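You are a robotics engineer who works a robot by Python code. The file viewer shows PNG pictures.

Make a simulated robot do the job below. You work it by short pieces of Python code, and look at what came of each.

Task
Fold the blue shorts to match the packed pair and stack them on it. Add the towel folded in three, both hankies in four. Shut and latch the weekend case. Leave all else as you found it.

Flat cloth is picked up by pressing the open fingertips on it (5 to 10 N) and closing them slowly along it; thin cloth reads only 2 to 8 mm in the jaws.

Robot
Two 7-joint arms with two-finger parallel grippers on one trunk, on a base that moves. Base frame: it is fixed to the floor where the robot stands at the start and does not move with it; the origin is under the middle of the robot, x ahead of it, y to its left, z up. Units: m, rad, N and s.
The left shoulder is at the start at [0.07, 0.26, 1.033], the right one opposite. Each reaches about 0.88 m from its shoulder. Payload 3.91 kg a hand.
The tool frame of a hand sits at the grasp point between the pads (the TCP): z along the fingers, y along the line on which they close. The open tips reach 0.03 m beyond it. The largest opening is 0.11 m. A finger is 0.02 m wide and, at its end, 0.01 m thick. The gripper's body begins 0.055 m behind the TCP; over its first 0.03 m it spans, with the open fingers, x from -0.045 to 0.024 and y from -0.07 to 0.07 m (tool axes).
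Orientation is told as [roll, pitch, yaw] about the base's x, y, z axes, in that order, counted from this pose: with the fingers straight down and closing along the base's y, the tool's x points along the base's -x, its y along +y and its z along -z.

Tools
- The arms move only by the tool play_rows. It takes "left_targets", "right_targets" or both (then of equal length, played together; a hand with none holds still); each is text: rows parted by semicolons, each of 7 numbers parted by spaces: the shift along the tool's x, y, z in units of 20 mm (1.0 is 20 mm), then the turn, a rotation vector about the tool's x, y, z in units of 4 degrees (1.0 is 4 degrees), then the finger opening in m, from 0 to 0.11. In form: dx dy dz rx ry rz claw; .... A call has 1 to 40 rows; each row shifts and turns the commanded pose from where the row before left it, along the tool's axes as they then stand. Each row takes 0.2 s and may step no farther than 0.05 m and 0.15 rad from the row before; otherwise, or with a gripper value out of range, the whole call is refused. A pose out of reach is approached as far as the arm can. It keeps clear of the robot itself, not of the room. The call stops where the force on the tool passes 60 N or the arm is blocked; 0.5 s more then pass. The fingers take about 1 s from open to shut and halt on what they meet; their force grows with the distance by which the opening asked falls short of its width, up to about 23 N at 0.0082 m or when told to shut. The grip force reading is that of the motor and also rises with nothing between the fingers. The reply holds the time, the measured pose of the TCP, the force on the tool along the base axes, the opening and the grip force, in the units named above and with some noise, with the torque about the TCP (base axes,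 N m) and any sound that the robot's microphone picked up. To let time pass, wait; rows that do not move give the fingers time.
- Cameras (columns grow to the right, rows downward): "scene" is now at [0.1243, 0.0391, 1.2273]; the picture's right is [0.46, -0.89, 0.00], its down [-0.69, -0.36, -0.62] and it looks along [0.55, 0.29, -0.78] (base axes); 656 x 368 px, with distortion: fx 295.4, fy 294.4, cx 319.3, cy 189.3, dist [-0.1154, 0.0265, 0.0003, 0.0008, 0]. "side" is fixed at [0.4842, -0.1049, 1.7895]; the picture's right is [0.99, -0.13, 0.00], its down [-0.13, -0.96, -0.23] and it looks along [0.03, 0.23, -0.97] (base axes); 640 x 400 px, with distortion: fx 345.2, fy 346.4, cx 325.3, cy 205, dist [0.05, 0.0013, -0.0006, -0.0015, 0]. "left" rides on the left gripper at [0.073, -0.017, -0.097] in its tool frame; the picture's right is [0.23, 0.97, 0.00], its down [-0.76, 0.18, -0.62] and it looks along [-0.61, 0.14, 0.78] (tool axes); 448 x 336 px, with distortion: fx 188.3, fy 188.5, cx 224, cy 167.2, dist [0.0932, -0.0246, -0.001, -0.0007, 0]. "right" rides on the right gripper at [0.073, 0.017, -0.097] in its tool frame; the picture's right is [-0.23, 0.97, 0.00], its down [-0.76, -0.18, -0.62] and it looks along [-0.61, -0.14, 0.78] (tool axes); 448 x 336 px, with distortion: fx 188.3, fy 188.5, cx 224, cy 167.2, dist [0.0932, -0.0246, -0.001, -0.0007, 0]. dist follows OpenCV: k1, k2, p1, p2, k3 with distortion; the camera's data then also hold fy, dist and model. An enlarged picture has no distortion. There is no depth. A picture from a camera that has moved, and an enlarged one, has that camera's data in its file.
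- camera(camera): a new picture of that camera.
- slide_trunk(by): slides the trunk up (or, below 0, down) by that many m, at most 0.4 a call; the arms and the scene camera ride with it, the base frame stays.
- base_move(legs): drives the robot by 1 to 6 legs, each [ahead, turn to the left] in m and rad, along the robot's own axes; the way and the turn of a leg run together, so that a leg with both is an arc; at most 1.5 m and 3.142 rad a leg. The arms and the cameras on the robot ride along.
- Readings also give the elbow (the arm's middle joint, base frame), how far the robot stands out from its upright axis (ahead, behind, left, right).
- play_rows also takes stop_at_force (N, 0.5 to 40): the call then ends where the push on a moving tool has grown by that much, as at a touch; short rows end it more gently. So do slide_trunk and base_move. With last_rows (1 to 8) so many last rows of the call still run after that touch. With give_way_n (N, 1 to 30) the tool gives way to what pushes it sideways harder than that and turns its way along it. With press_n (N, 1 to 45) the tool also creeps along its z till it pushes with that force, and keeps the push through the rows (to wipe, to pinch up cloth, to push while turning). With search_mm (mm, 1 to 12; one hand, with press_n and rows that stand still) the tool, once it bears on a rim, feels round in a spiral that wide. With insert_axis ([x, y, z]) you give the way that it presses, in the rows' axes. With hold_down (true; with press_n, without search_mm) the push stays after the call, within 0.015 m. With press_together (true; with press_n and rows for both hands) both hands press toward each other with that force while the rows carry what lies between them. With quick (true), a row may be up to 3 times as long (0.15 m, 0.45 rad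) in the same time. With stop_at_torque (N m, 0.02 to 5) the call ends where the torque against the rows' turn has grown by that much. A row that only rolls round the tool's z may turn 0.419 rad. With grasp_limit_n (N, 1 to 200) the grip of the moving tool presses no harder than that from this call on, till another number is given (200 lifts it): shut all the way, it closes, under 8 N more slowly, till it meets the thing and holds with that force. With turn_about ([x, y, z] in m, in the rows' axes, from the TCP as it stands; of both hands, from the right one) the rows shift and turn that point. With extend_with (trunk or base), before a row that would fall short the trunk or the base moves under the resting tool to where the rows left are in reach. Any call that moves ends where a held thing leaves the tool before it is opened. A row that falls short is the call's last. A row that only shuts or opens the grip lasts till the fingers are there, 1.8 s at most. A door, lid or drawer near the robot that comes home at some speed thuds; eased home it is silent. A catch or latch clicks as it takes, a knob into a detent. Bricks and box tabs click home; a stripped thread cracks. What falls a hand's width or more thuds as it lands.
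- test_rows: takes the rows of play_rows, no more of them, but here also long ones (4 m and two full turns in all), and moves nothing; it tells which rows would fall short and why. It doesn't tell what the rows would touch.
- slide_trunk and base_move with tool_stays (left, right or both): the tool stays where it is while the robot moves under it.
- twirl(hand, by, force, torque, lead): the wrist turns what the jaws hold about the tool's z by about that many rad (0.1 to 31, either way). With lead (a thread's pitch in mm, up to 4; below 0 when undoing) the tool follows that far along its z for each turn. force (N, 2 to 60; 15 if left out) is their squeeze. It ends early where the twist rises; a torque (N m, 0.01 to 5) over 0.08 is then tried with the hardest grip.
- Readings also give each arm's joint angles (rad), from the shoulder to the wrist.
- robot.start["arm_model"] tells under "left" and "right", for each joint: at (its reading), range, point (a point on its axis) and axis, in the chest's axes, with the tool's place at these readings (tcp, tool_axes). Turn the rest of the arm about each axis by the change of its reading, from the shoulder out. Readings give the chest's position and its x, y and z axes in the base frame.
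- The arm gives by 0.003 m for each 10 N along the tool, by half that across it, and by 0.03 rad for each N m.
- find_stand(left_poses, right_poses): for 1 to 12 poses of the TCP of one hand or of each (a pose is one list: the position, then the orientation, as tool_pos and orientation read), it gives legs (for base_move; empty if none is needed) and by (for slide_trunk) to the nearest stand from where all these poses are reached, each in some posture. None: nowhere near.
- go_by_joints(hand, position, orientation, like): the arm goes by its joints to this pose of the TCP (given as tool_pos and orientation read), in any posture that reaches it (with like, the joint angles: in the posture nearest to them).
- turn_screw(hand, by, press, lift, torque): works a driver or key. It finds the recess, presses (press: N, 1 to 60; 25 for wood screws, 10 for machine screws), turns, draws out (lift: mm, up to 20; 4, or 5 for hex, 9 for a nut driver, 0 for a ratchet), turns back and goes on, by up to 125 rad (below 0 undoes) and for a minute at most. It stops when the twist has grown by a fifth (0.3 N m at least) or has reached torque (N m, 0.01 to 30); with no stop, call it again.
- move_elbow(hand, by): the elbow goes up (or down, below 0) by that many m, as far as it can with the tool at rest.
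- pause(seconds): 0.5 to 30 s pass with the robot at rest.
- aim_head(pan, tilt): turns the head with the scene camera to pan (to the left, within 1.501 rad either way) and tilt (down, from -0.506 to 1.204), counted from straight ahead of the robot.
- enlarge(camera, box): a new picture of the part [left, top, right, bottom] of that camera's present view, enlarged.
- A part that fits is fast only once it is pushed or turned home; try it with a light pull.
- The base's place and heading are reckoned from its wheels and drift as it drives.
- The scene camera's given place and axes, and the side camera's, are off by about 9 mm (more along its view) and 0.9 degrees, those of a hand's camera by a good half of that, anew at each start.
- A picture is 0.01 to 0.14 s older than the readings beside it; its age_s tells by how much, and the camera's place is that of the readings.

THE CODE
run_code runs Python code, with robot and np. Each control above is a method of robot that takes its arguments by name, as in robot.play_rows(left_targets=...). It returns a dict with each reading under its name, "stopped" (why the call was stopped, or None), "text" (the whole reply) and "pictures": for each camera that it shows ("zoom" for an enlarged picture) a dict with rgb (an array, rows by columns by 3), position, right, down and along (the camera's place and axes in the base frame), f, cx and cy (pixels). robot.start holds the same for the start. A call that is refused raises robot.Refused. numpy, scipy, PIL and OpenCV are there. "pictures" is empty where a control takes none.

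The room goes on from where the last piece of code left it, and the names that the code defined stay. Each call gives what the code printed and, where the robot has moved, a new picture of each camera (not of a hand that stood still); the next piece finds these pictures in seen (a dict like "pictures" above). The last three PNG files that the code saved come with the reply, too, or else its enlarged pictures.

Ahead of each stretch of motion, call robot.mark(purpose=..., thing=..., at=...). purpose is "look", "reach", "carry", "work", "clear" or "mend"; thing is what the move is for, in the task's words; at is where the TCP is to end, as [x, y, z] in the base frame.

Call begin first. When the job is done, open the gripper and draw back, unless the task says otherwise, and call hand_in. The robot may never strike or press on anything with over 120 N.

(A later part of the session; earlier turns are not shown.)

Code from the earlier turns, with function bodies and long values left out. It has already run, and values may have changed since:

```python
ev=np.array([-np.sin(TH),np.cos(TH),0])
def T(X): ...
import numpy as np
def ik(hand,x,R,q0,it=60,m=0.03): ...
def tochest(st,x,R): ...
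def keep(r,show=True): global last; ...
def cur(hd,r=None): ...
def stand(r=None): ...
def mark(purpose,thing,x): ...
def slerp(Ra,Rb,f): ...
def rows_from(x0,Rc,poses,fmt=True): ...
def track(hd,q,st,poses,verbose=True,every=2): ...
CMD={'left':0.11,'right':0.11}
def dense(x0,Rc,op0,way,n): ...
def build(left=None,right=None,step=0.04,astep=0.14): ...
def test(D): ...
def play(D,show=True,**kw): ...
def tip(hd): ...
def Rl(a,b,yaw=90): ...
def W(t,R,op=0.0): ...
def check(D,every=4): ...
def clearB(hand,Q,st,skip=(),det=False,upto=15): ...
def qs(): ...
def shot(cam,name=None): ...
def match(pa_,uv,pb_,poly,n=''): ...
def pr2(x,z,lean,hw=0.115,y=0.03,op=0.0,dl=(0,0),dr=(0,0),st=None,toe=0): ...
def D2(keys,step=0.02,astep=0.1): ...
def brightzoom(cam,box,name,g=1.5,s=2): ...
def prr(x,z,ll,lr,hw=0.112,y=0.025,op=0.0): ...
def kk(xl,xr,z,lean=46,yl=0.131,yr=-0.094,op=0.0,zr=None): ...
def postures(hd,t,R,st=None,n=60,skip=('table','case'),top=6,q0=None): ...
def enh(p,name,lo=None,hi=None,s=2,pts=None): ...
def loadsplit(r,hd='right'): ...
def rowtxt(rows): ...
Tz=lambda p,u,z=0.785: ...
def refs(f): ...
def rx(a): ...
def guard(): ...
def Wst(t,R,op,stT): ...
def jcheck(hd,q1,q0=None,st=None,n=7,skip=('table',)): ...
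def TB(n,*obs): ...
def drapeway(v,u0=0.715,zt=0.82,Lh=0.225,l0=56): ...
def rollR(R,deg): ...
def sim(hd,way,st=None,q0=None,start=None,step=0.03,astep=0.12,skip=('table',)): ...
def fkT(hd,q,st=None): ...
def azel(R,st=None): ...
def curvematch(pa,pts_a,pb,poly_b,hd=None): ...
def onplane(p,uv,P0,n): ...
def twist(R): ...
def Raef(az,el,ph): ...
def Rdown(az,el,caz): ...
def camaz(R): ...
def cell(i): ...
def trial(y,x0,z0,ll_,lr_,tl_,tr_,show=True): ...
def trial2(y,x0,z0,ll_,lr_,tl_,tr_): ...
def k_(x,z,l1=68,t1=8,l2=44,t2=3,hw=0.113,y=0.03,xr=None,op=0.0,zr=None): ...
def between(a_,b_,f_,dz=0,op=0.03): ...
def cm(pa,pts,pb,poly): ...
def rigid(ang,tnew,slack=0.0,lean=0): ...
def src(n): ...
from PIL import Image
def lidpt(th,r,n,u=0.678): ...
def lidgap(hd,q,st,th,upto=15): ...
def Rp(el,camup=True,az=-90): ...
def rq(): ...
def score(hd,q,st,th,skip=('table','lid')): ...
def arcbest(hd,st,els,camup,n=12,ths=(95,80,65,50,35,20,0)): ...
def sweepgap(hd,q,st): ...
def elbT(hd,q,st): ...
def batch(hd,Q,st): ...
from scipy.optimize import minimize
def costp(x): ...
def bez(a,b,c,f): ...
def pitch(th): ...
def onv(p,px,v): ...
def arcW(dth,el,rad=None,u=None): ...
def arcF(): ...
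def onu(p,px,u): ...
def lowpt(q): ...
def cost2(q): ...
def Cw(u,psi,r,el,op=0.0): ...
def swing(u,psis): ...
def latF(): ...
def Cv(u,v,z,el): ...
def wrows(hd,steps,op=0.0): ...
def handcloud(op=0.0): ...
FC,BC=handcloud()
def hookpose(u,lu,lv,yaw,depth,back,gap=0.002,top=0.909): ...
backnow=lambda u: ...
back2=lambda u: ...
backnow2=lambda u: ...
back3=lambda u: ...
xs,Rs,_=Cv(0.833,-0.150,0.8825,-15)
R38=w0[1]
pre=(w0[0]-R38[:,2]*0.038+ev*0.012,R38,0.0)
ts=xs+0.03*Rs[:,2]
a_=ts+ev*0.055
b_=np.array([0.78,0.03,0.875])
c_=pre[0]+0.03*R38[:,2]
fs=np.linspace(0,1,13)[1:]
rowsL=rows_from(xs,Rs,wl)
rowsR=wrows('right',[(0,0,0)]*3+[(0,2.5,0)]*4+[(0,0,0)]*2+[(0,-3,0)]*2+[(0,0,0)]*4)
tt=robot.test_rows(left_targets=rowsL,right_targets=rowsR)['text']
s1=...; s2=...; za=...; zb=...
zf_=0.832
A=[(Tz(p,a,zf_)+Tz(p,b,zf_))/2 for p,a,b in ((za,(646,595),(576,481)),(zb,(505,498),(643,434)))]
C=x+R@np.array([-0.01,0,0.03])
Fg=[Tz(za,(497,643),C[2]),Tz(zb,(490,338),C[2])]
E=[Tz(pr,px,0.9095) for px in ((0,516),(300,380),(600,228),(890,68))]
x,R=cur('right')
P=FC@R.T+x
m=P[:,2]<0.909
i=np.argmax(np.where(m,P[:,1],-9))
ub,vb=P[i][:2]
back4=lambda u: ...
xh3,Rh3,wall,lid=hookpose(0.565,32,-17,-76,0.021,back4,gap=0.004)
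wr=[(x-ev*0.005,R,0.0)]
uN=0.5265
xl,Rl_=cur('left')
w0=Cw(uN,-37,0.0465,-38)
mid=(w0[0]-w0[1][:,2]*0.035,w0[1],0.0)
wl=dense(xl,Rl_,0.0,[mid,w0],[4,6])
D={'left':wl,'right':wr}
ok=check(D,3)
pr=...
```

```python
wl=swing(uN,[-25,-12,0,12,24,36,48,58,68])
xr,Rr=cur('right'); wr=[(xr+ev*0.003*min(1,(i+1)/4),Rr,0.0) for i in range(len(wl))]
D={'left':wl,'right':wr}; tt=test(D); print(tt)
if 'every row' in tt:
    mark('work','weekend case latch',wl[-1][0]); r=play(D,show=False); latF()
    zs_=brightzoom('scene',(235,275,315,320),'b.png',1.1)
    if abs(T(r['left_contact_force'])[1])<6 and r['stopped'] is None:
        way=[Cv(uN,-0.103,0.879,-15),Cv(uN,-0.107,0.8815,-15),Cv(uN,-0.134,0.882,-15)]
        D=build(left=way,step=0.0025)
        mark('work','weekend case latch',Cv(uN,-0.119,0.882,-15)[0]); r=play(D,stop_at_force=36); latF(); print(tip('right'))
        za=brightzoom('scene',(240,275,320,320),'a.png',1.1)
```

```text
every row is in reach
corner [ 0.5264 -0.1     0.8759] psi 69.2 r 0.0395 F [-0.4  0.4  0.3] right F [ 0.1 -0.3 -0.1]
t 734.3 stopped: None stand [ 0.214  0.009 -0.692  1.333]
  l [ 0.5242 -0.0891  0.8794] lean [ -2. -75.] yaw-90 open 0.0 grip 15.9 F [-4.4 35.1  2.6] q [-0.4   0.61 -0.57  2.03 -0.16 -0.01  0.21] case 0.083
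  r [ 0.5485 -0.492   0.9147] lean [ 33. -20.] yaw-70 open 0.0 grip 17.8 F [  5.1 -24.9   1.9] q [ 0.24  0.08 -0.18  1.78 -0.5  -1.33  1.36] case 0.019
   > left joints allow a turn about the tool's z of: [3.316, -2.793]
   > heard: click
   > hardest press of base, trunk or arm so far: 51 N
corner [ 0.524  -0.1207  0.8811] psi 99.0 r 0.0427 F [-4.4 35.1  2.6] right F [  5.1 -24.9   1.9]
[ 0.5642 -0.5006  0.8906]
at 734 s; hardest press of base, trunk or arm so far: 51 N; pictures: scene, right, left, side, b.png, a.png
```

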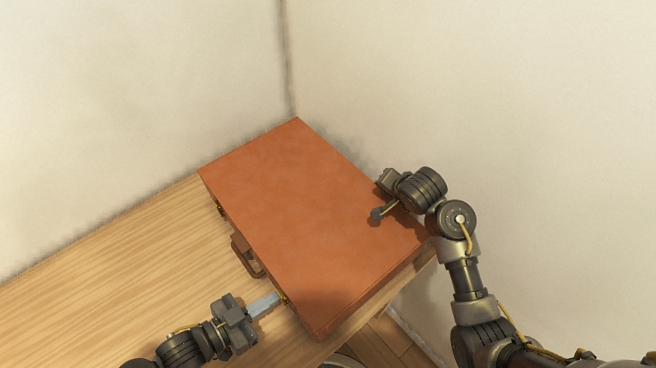

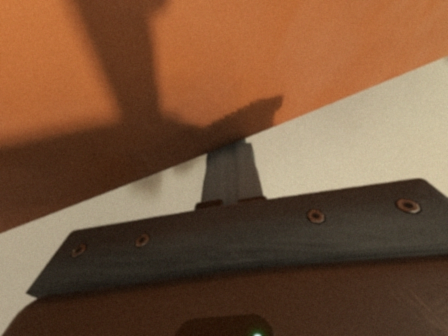

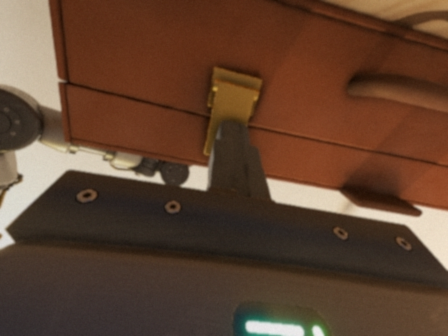

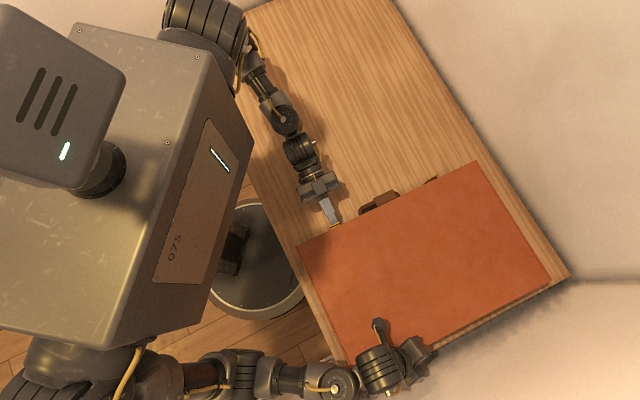

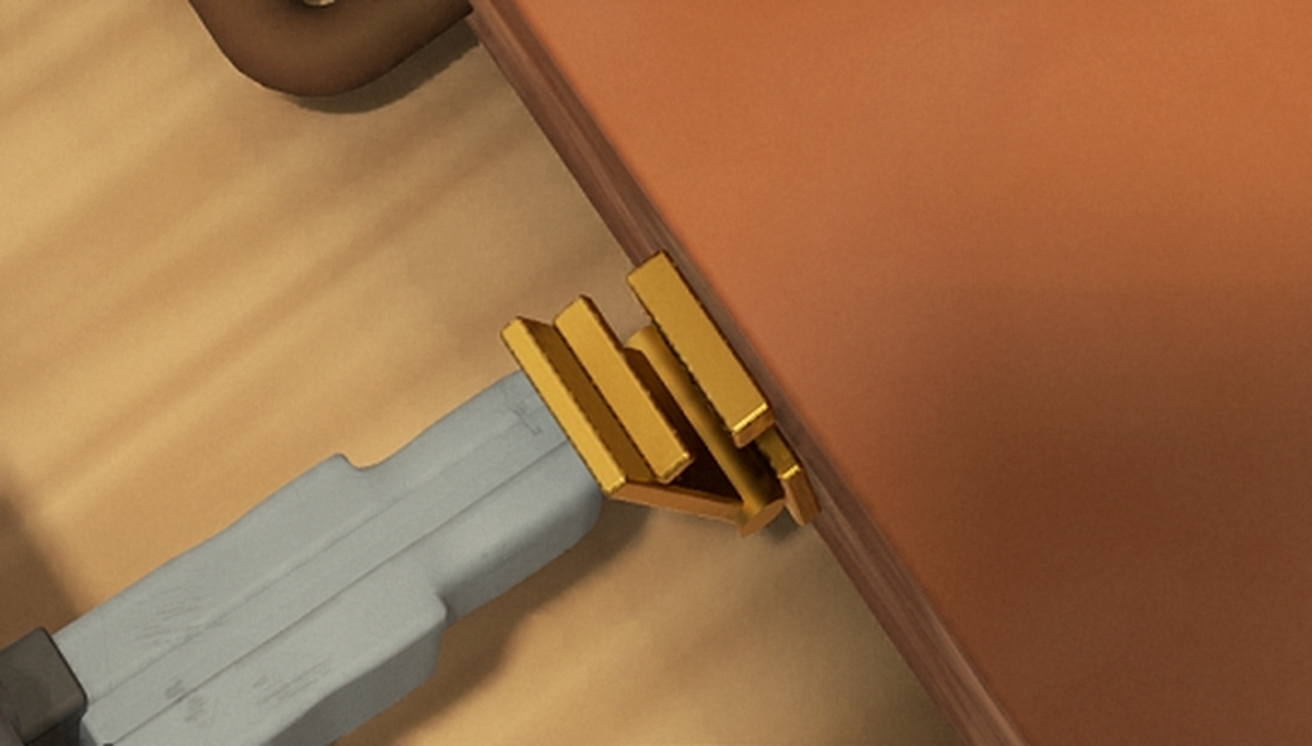

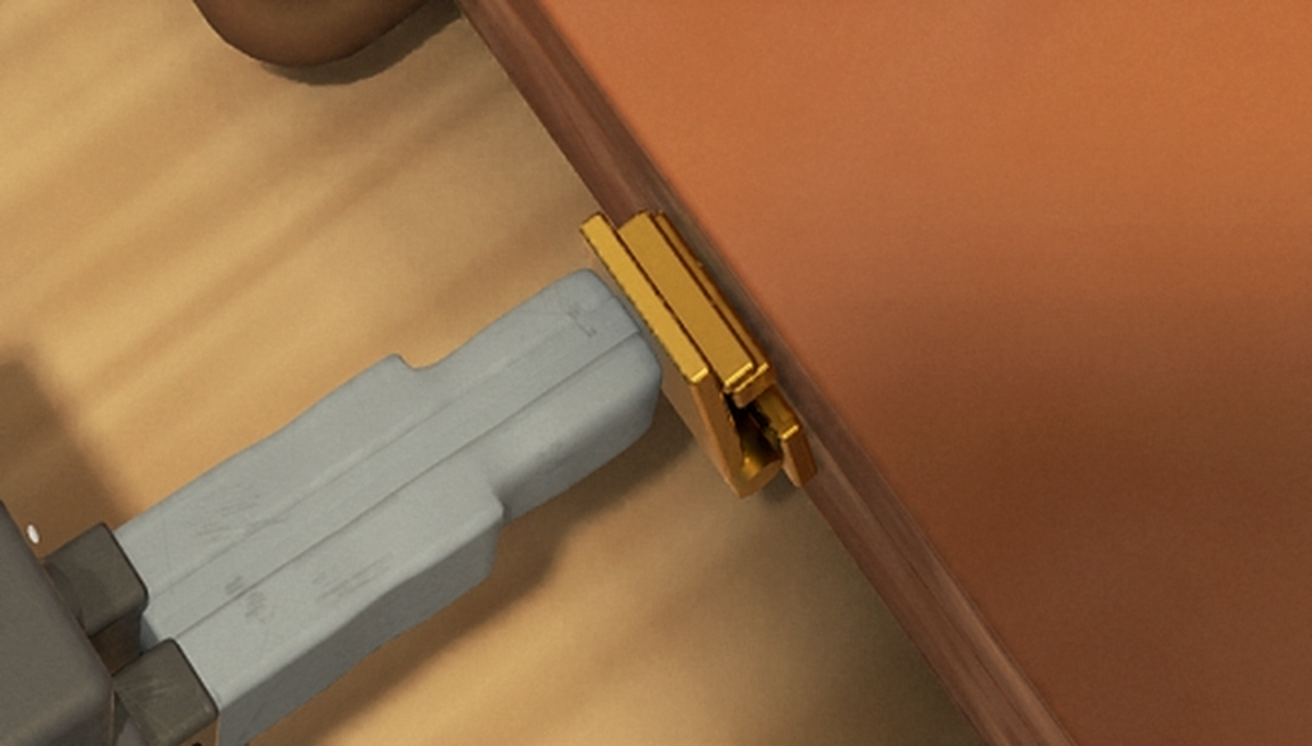

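```python
xs,Rs,_=Cv(uN,-0.134,0.882,-15)
wl=[(xs+ev*0.014,Rs,0.0),(xs+ev*0.032,Rs,0.0),(xs+[0,0.055,0.004],Rs,0.01),(xs+[0.003,0.08,0.012],Rs,0.025),(xs+[0.008,0.105,0.025],Rs,0.04),(xs+[0.015,0.125,0.04],Rs,0.055),(xs+[0.022,0.14,0.055],Rs,0.06),(xs+[0.028,0.15,0.068],Rs,0.06),(xs+[0.03,0.155,0.075],Rs,0.06)]
xr0,Rr0=wr[-1][0],wr[-1][1]; Rq=Rl(40,-17,-76)
wrr=[(xr0,Rr0,0.0),(xr0,Rr0,0.0),(xr0-ev*0.004,Rr0,0.0),(xr0+[-0.002,-0.003,0.018],Rr0,0.0),(xr0+[-0.003,0.002,0.045],slerp(Rr0,Rq,0.2),0.0),(xr0+[-0.003,0.015,0.072],slerp(Rr0,Rq,0.45),0.02),(xr0+[0,0.032,0.092],slerp(Rr0,Rq,0.7),0.04),(xr0+[0,0.05,0.105],slerp(Rr0,Rq,0.9),0.06),(xr0+[0,0.06,0.11],Rq,0.06)]
Q=track('left',qs()['left'],stand(),wl,every=4); Q=track('right',qs()['right'],stand(),wrr,every=2)
rowsL=rows_from(xs,Rs,wl); rowsR=rows_from(xr0,Rr0,wrr)
tt=robot.test_rows(left_targets=rowsL,right_targets=rowsR)['text']; print(tt)
d=clearB('right',Q,stand(),det=True,skip=('table','case'))
if 'every row' in tt and min(v.min() for v in d.values())>0.02:
    mark('clear','weekend case',wl[-1][0]); r=keep(robot.play_rows(left_targets=rowsL,right_targets=rowsR)); CMD['left']=CMD['right']=0.06
    s1=shot('scene'); s2=shot('side')
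    za=brightzoom('scene',(245,275,315,315),'a.png',1.1); zf=brightzoom('scene',(190,188,250,222),'b.png',1.1); pl=brightzoom('left',(40,0,448,200),'c.png',1.3)
```

```text
l 0 [ 0.522 -0.089  0.88 ] e0.000 [-0.41  0.6  -0.57  2.03 -0.15 -0.01  0.2 ] elb [0.48 0.39 1.03] case 0.083 cam 0.115
l 4 [0.534 0.003 0.905] e0.000 [-0.64  0.82 -0.45  2.13 -0.07  0.15  0.25] elb [0.5  0.46 1.1 ] cam 0.119 rail 0.164
l 8 [0.556 0.053 0.955] e0.000 [-0.85  1.02 -0.3   2.25  0.05  0.23  0.35] elb [0.53 0.5  1.17] rail 0.088 cam 0.121
r 0 [ 0.548 -0.485  0.912] e0.000 [ 0.23  0.07 -0.17  1.79 -0.51 -1.34  1.36] elb [ 0.18 -0.33  0.97] case 0.017 wallR 0.034
r 2 [ 0.55  -0.488  0.912] e0.000 [ 0.24  0.06 -0.16  1.77 -0.51 -1.34  1.35] elb [ 0.18 -0.33  0.97] case 0.017 wallR 0.031
r 4 [ 0.545 -0.483  0.957] e0.000 [ 0.24 -0.09  0.03  1.89 -0.66 -1.47  1.27] elb [ 0.22 -0.29  0.97] self 0.028 wallR 0.036
r 6 [ 0.548 -0.453  1.004] e0.000 [ 0.23 -0.25  0.1   2.04 -0.71 -1.57  1.2 ] elb [ 0.25 -0.24  0.98] self -0.004 wallR 0.065
r 8 [ 0.548 -0.425  1.022] e0.000 [ 0.2  -0.28  0.06  2.12 -0.71 -1.59  1.23] elb [ 0.25 -0.22  0.98] self -0.013 cam 0.067
every row is in reach
at 734 s; hardest press of base, trunk or arm so far: 51 N; pictures: scene, side
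```

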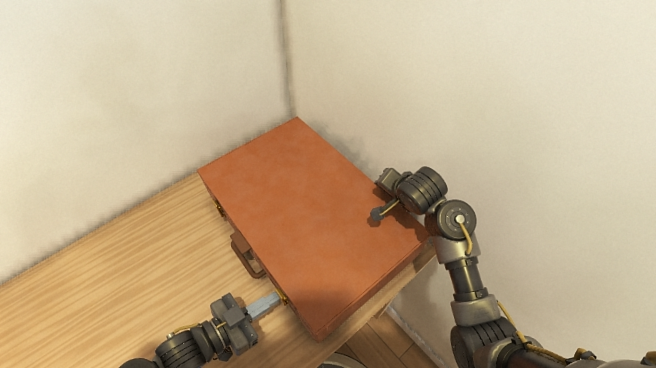

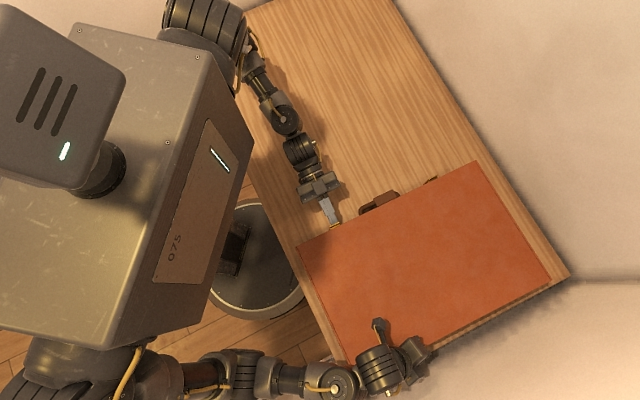

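```python
q0,e=ik('right',*tochest(stand(),xr0-ev*0.004,Rr0),qs()['right'],m=0.05); print(q0.round(2),e)
def cst(q,t_):
    t,R=fkT('right',q); d=clearB('right',q[None],stand(),det=True,skip=('table','case')); 
    return 2000*np.sum((t-t_)**2)+300*max(0,0.07-d['self'][0])**2+0.15*np.sum((q-q0)**2)+2*max(0,-1.3-q[5])**2
t00=fkT('right',q0)[0]; Qs=[q0]
for dt in ((0.0,-0.001,0.02),(0.002,0.002,0.045),(0.004,0.015,0.072),(0.005,0.035,0.095),(0.005,0.055,0.11),(0.005,0.065,0.115)):
    Qs.append(minimize(lambda q:cst(q,t00+dt),Qs[-1]).x)
wrr=[(xr0,Rr0,0.0),(xr0,Rr0,0.0),(xr0-ev*0.004,Rr0,0.0)]+[W(*fkT('right',q),o) for q,o in zip(Qs[1:],(0,0,0.02,0.04,0.06,0.06))]
for w_ in wrr[2:]:
    F_,B_=handcloud(w_[2]); P=np.r_[F_,B_]@w_[1].T+w_[0]; print((w_[0]+0.03*w_[1][:,2]).round(3),'wall %.3f'%(P[:,1].min()+0.556),'lid %.3f'%np.hypot(np.maximum(P[:,2]-0.909,0),np.maximum(back4(P[:,0])-P[:,1],0)).min())
Q=track('right',qs()['right'],stand(),wrr,every=1)
wl[-3:]=[(xs+[0.012,0.122,0.035],Rs,0.055),(xs+[0.016,0.133,0.044],Rs,0.06),(xs+[0.018,0.138,0.048],Rs,0.06)]
rowsL=rows_from(xs,Rs,wl); rowsR=rows_from(xr0,Rr0,wrr)
print(robot.test_rows(left_targets=rowsL,right_targets=rowsR)['text'])
```

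```text
[ 0.24  0.06 -0.16  1.77 -0.51 -1.33  1.35] 5.808645964676906e-05
[ 0.565 -0.497  0.888] wall 0.020 lid 0.003
[ 0.565 -0.498  0.908] wall 0.018 lid 0.010
[ 0.567 -0.495  0.933] wall 0.021 lid 0.022
[ 0.569 -0.482  0.96 ] wall 0.033 lid 0.037
[ 0.57  -0.462  0.983] wall 0.050 lid 0.053
[ 0.57  -0.442  0.998] wall 0.067 lid 0.062
[ 0.57  -0.432  1.003] wall 0.075 lid 0.067
r 0 [ 0.548 -0.485  0.912] e0.000 [ 0.23  0.07 -0.17  1.79 -0.51 -1.34  1.36] elb [ 0.18 -0.33  0.97] case 0.017 wallR 0.034
r 1 [ 0.548 -0.485  0.912] e0.000 [ 0.23  0.07 -0.17  1.79 -0.51 -1.34  1.36] elb [ 0.18 -0.33  0.97] case 0.017 wallR 0.034
r 2 [ 0.55  -0.488  0.912] e0.000 [ 0.24  0.06 -0.16  1.77 -0.51 -1.34  1.35] elb [ 0.18 -0.33  0.97] case 0.017 wallR 0.031
r 3 [ 0.548 -0.488  0.931] e0.000 [ 0.23  0.11 -0.2   1.84 -0.52 -1.3   1.33] elb [ 0.17 -0.34  0.97] wallR 0.030 case 0.033
r 4 [ 0.549 -0.485  0.955] e0.000 [ 0.23  0.11 -0.2   1.91 -0.52 -1.3   1.33] elb [ 0.17 -0.34  0.97] wallR 0.034 case 0.053
r 5 [ 0.549 -0.472  0.98 ] e0.000 [ 0.22  0.11 -0.21  1.99 -0.53 -1.3   1.33] elb [ 0.16 -0.33  0.97] wallR 0.046 self 0.068
r 6 [ 0.549 -0.452  1.002] e0.000 [ 0.2   0.11 -0.24  2.07 -0.54 -1.3   1.33] elb [ 0.16 -0.33  0.97] wallR 0.064 self 0.068
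r 7 [ 0.548 -0.432  1.016] e0.000 [ 0.18  0.11 -0.26  2.13 -0.54 -1.3   1.32] elb [ 0.16 -0.32  0.97] self 0.067 wallR 0.080
r 8 [ 0.548 -0.423  1.021] e0.000 [ 0.18  0.11 -0.27  2.15 -0.55 -1.3   1.32] elb [ 0.16 -0.32  0.97] self 0.066 cam 0.084
every row is in reach
at 734 s; hardest press of base, trunk or arm so far: 51 N; pictures: scene, side
```

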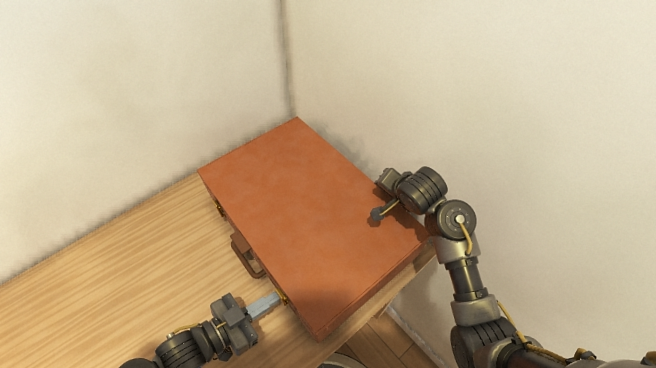

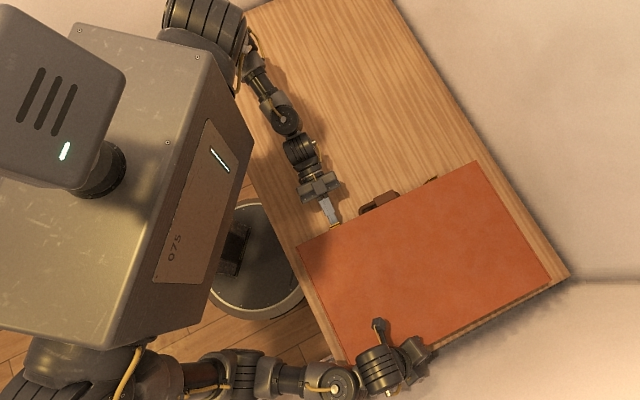

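```python
mark('clear','weekend case',wl[-1][0]); r=keep(robot.play_rows(left_targets=rowsL,right_targets=rowsR)); CMD['left']=CMD['right']=0.06
print(tip('left'),tip('right'))
s1=shot('scene'); s2=shot('side')
za=brightzoom('scene',(245,275,315,315),'a.png',1.1); zf=brightzoom('scene',(190,188,250,222),'b.png',1.1); pl=brightzoom('left',(60,0,448,200),'c.png',1.3)
```

```text
t 736.6 stopped: None stand [ 0.215  0.007 -0.692  1.333]
  l [0.545  0.0346 0.9282] lean [ -0. -75.] yaw-90 open 0.0595 grip 0.0 F [-0.6  0.   0.2] q [-0.75  0.94 -0.4   2.18  0.01  0.21  0.3 ] rail 0.119
  r [ 0.5475 -0.4225  1.0214] lean [ 52. -27.] yaw-48 open 0.0602 grip 0.1 F [ 0.4 -0.1 -0.1] q [ 0.19  0.15 -0.34  2.15 -0.48 -1.31  1.34] self 0.075
   > left joints allow a turn about the tool's z of: [3.316, -2.618]
   > right joints allow a turn about the tool's z of: [1.047, -6.283]
   > hardest press of base, trunk or arm so far: 51 N
[0.545  0.0057 0.9204] [ 0.57   -0.4315  1.0037]
at 737 s; hardest press of base, trunk or arm so far: 51 N; pictures: scene, right, left, side, a.png, b.png, c.png
```

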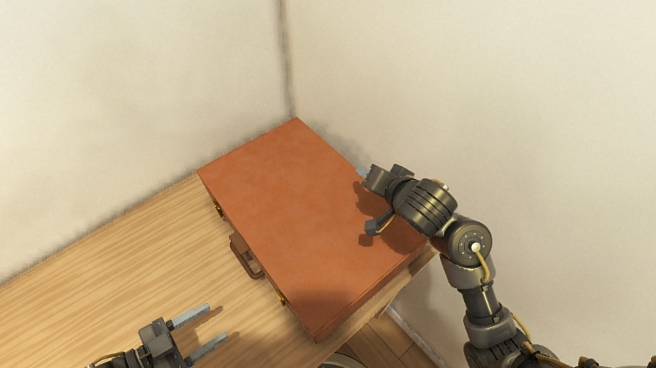

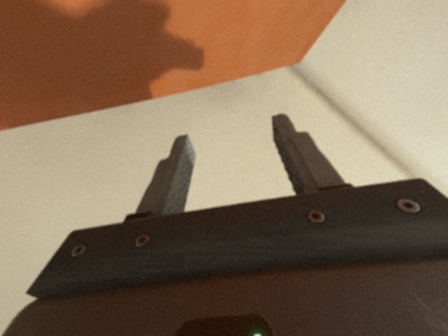

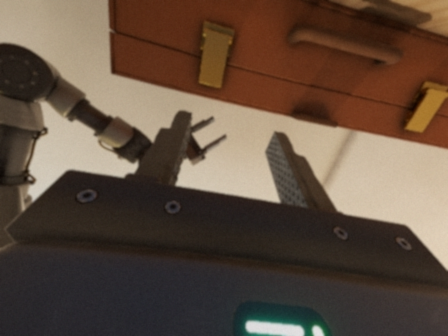

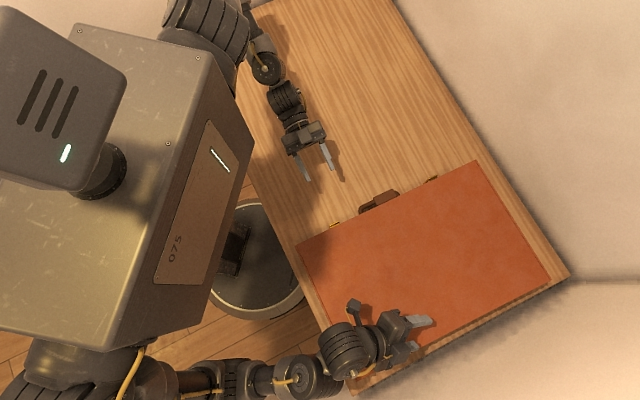

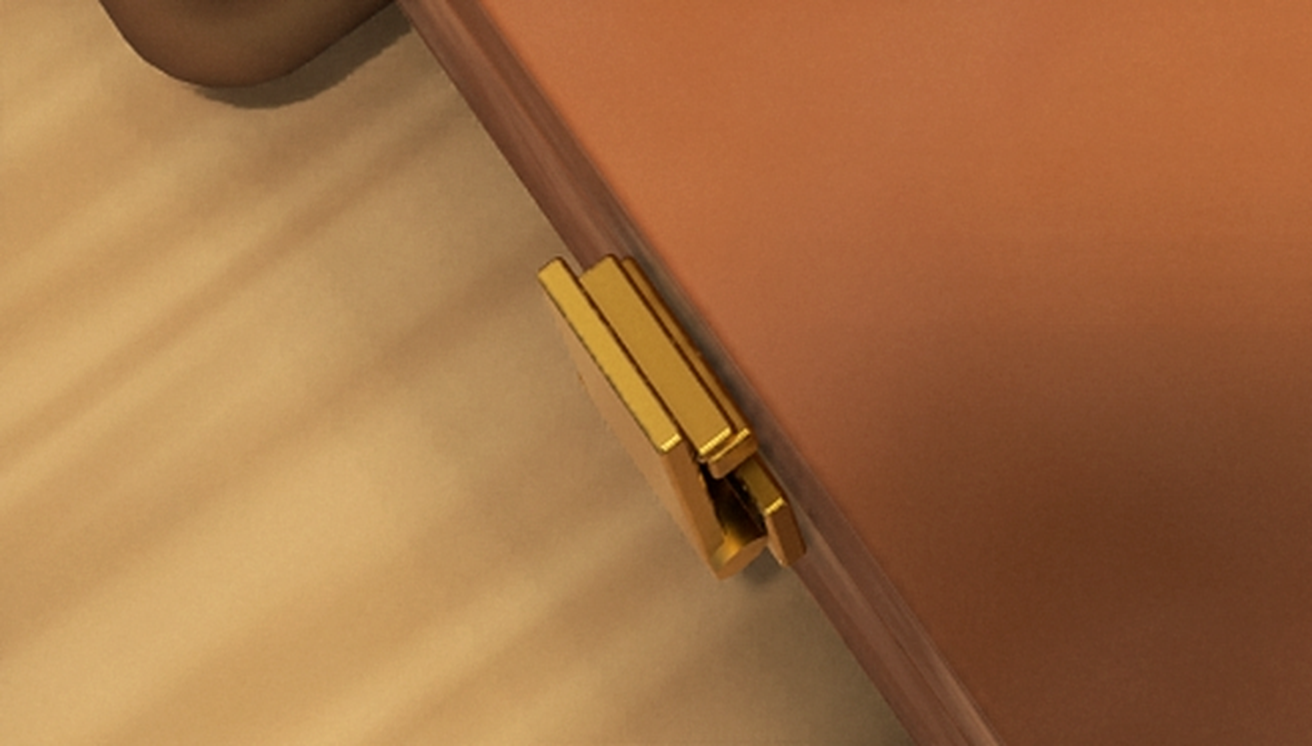

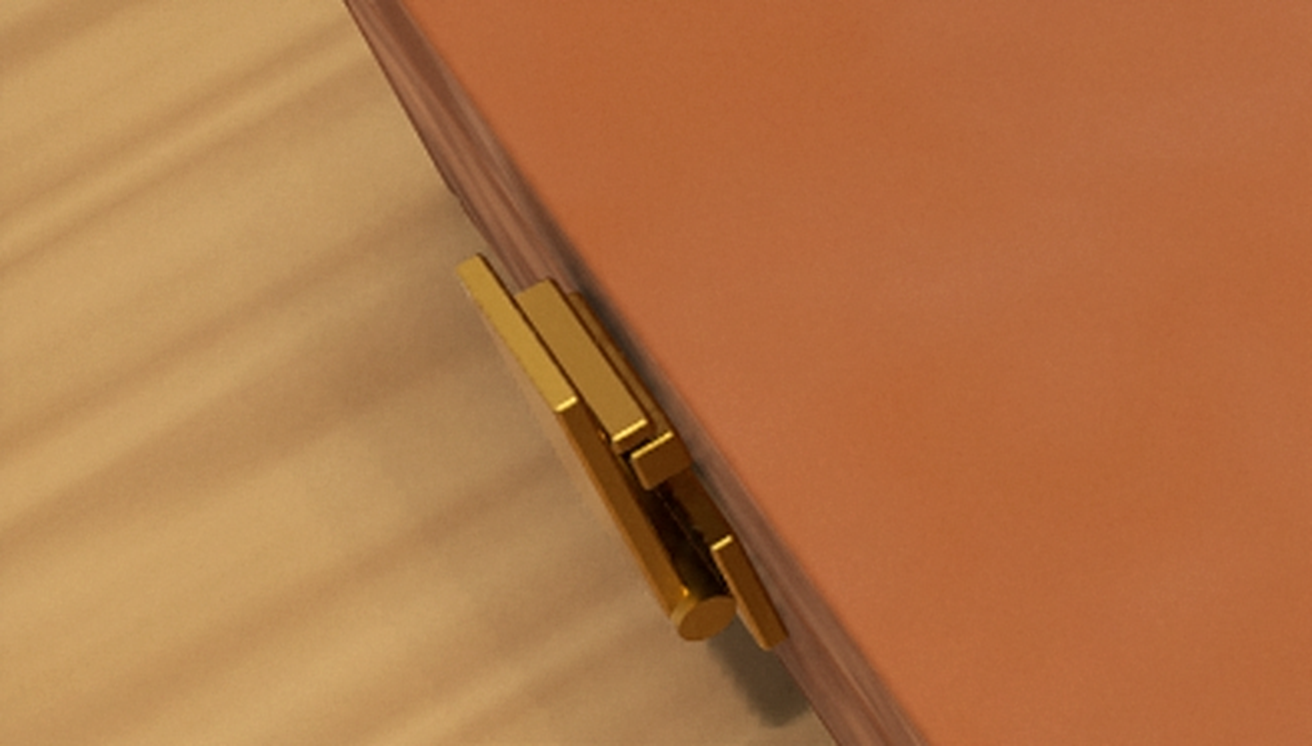

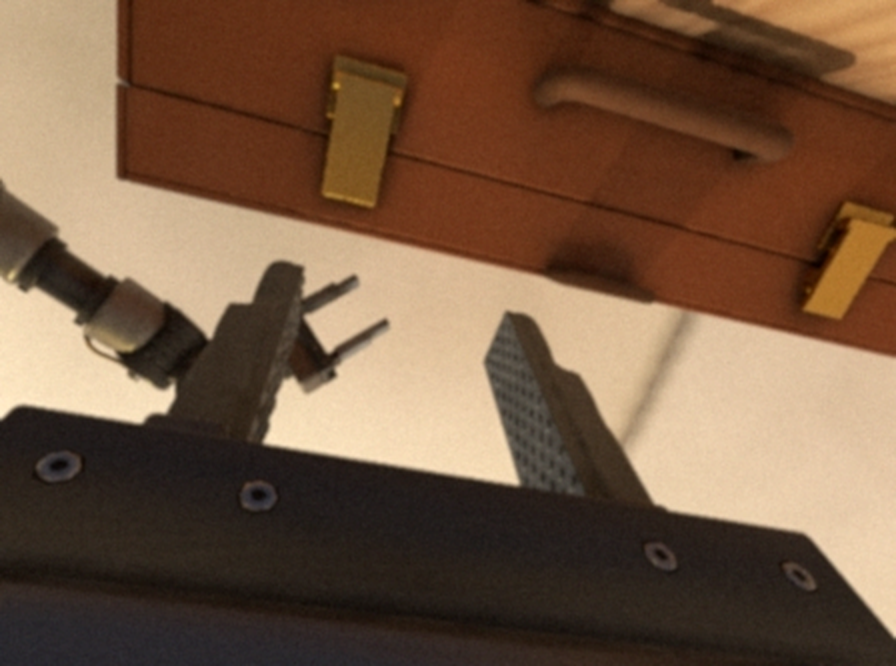

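```python
now=np.array([Tz(s2,px,0.908) for px in ((951,319),(1101,565),(590,487))]); was=np.array([Tz(s2,px,0.908) for px in ((957,310),(1106,551),(599,486))])
print((now-was).round(3), 'turn %.1f deg'%np.degrees(np.arctan2(*(now[0]-now[2])[1::-1])-np.arctan2(*(was[0]-was[2])[1::-1])))
im=Image.fromarray(s2['rgb']).resize((1280,800),Image.LANCZOS)
from PIL import ImageDraw
dr=ImageDraw.Draw(im)
for p_ in ((957,310),(1106,551),(599,486)): dr.ellipse((p_[0]-3,p_[1]-3,p_[0]+3,p_[1]+3),outline=(0,255,0))
im.save('a.png')
```

```text
[[-0.014 -0.007  0.   ]
 [-0.015 -0.011  0.   ]
 [-0.011  0.004  0.   ]] turn -1.2 deg
at 737 s; hardest press of base, trunk or arm so far: 51 N; pictures: a.png
```

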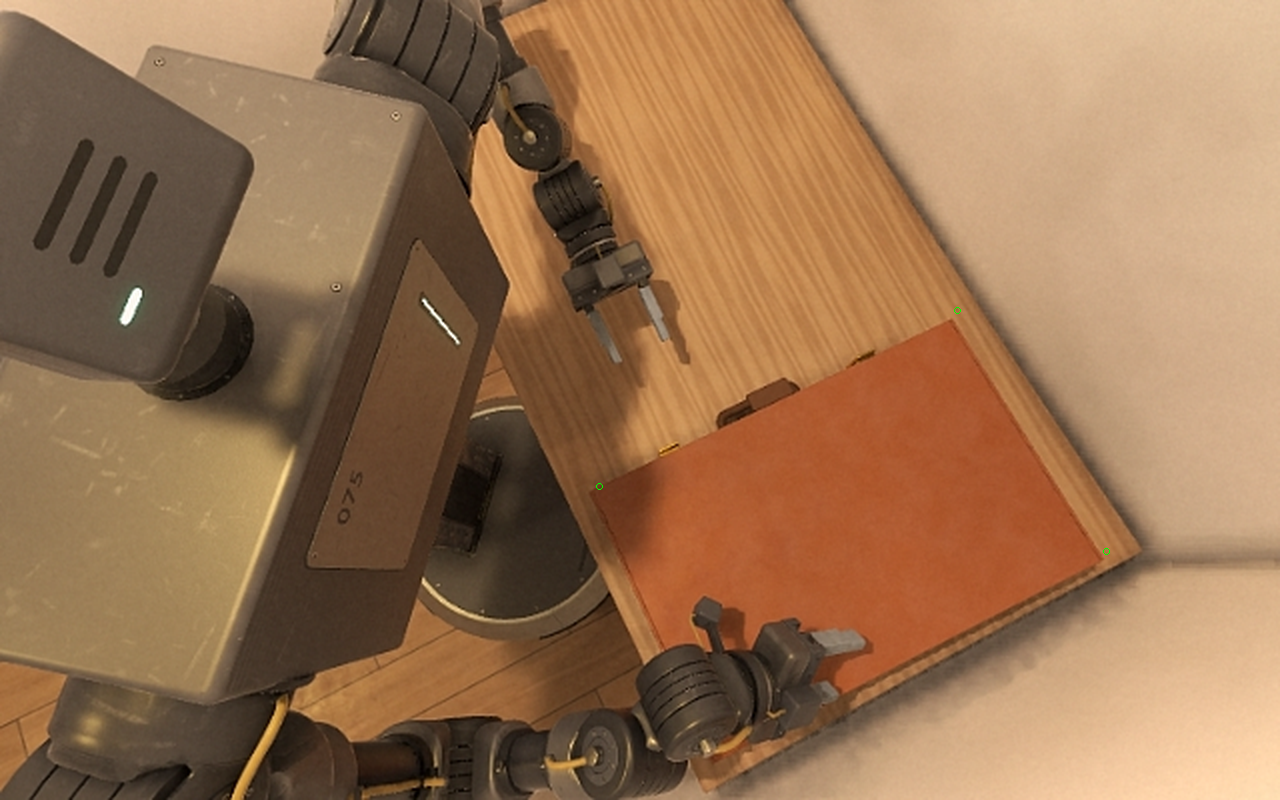

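Request:
hand_in()

```text
Handed in.
```

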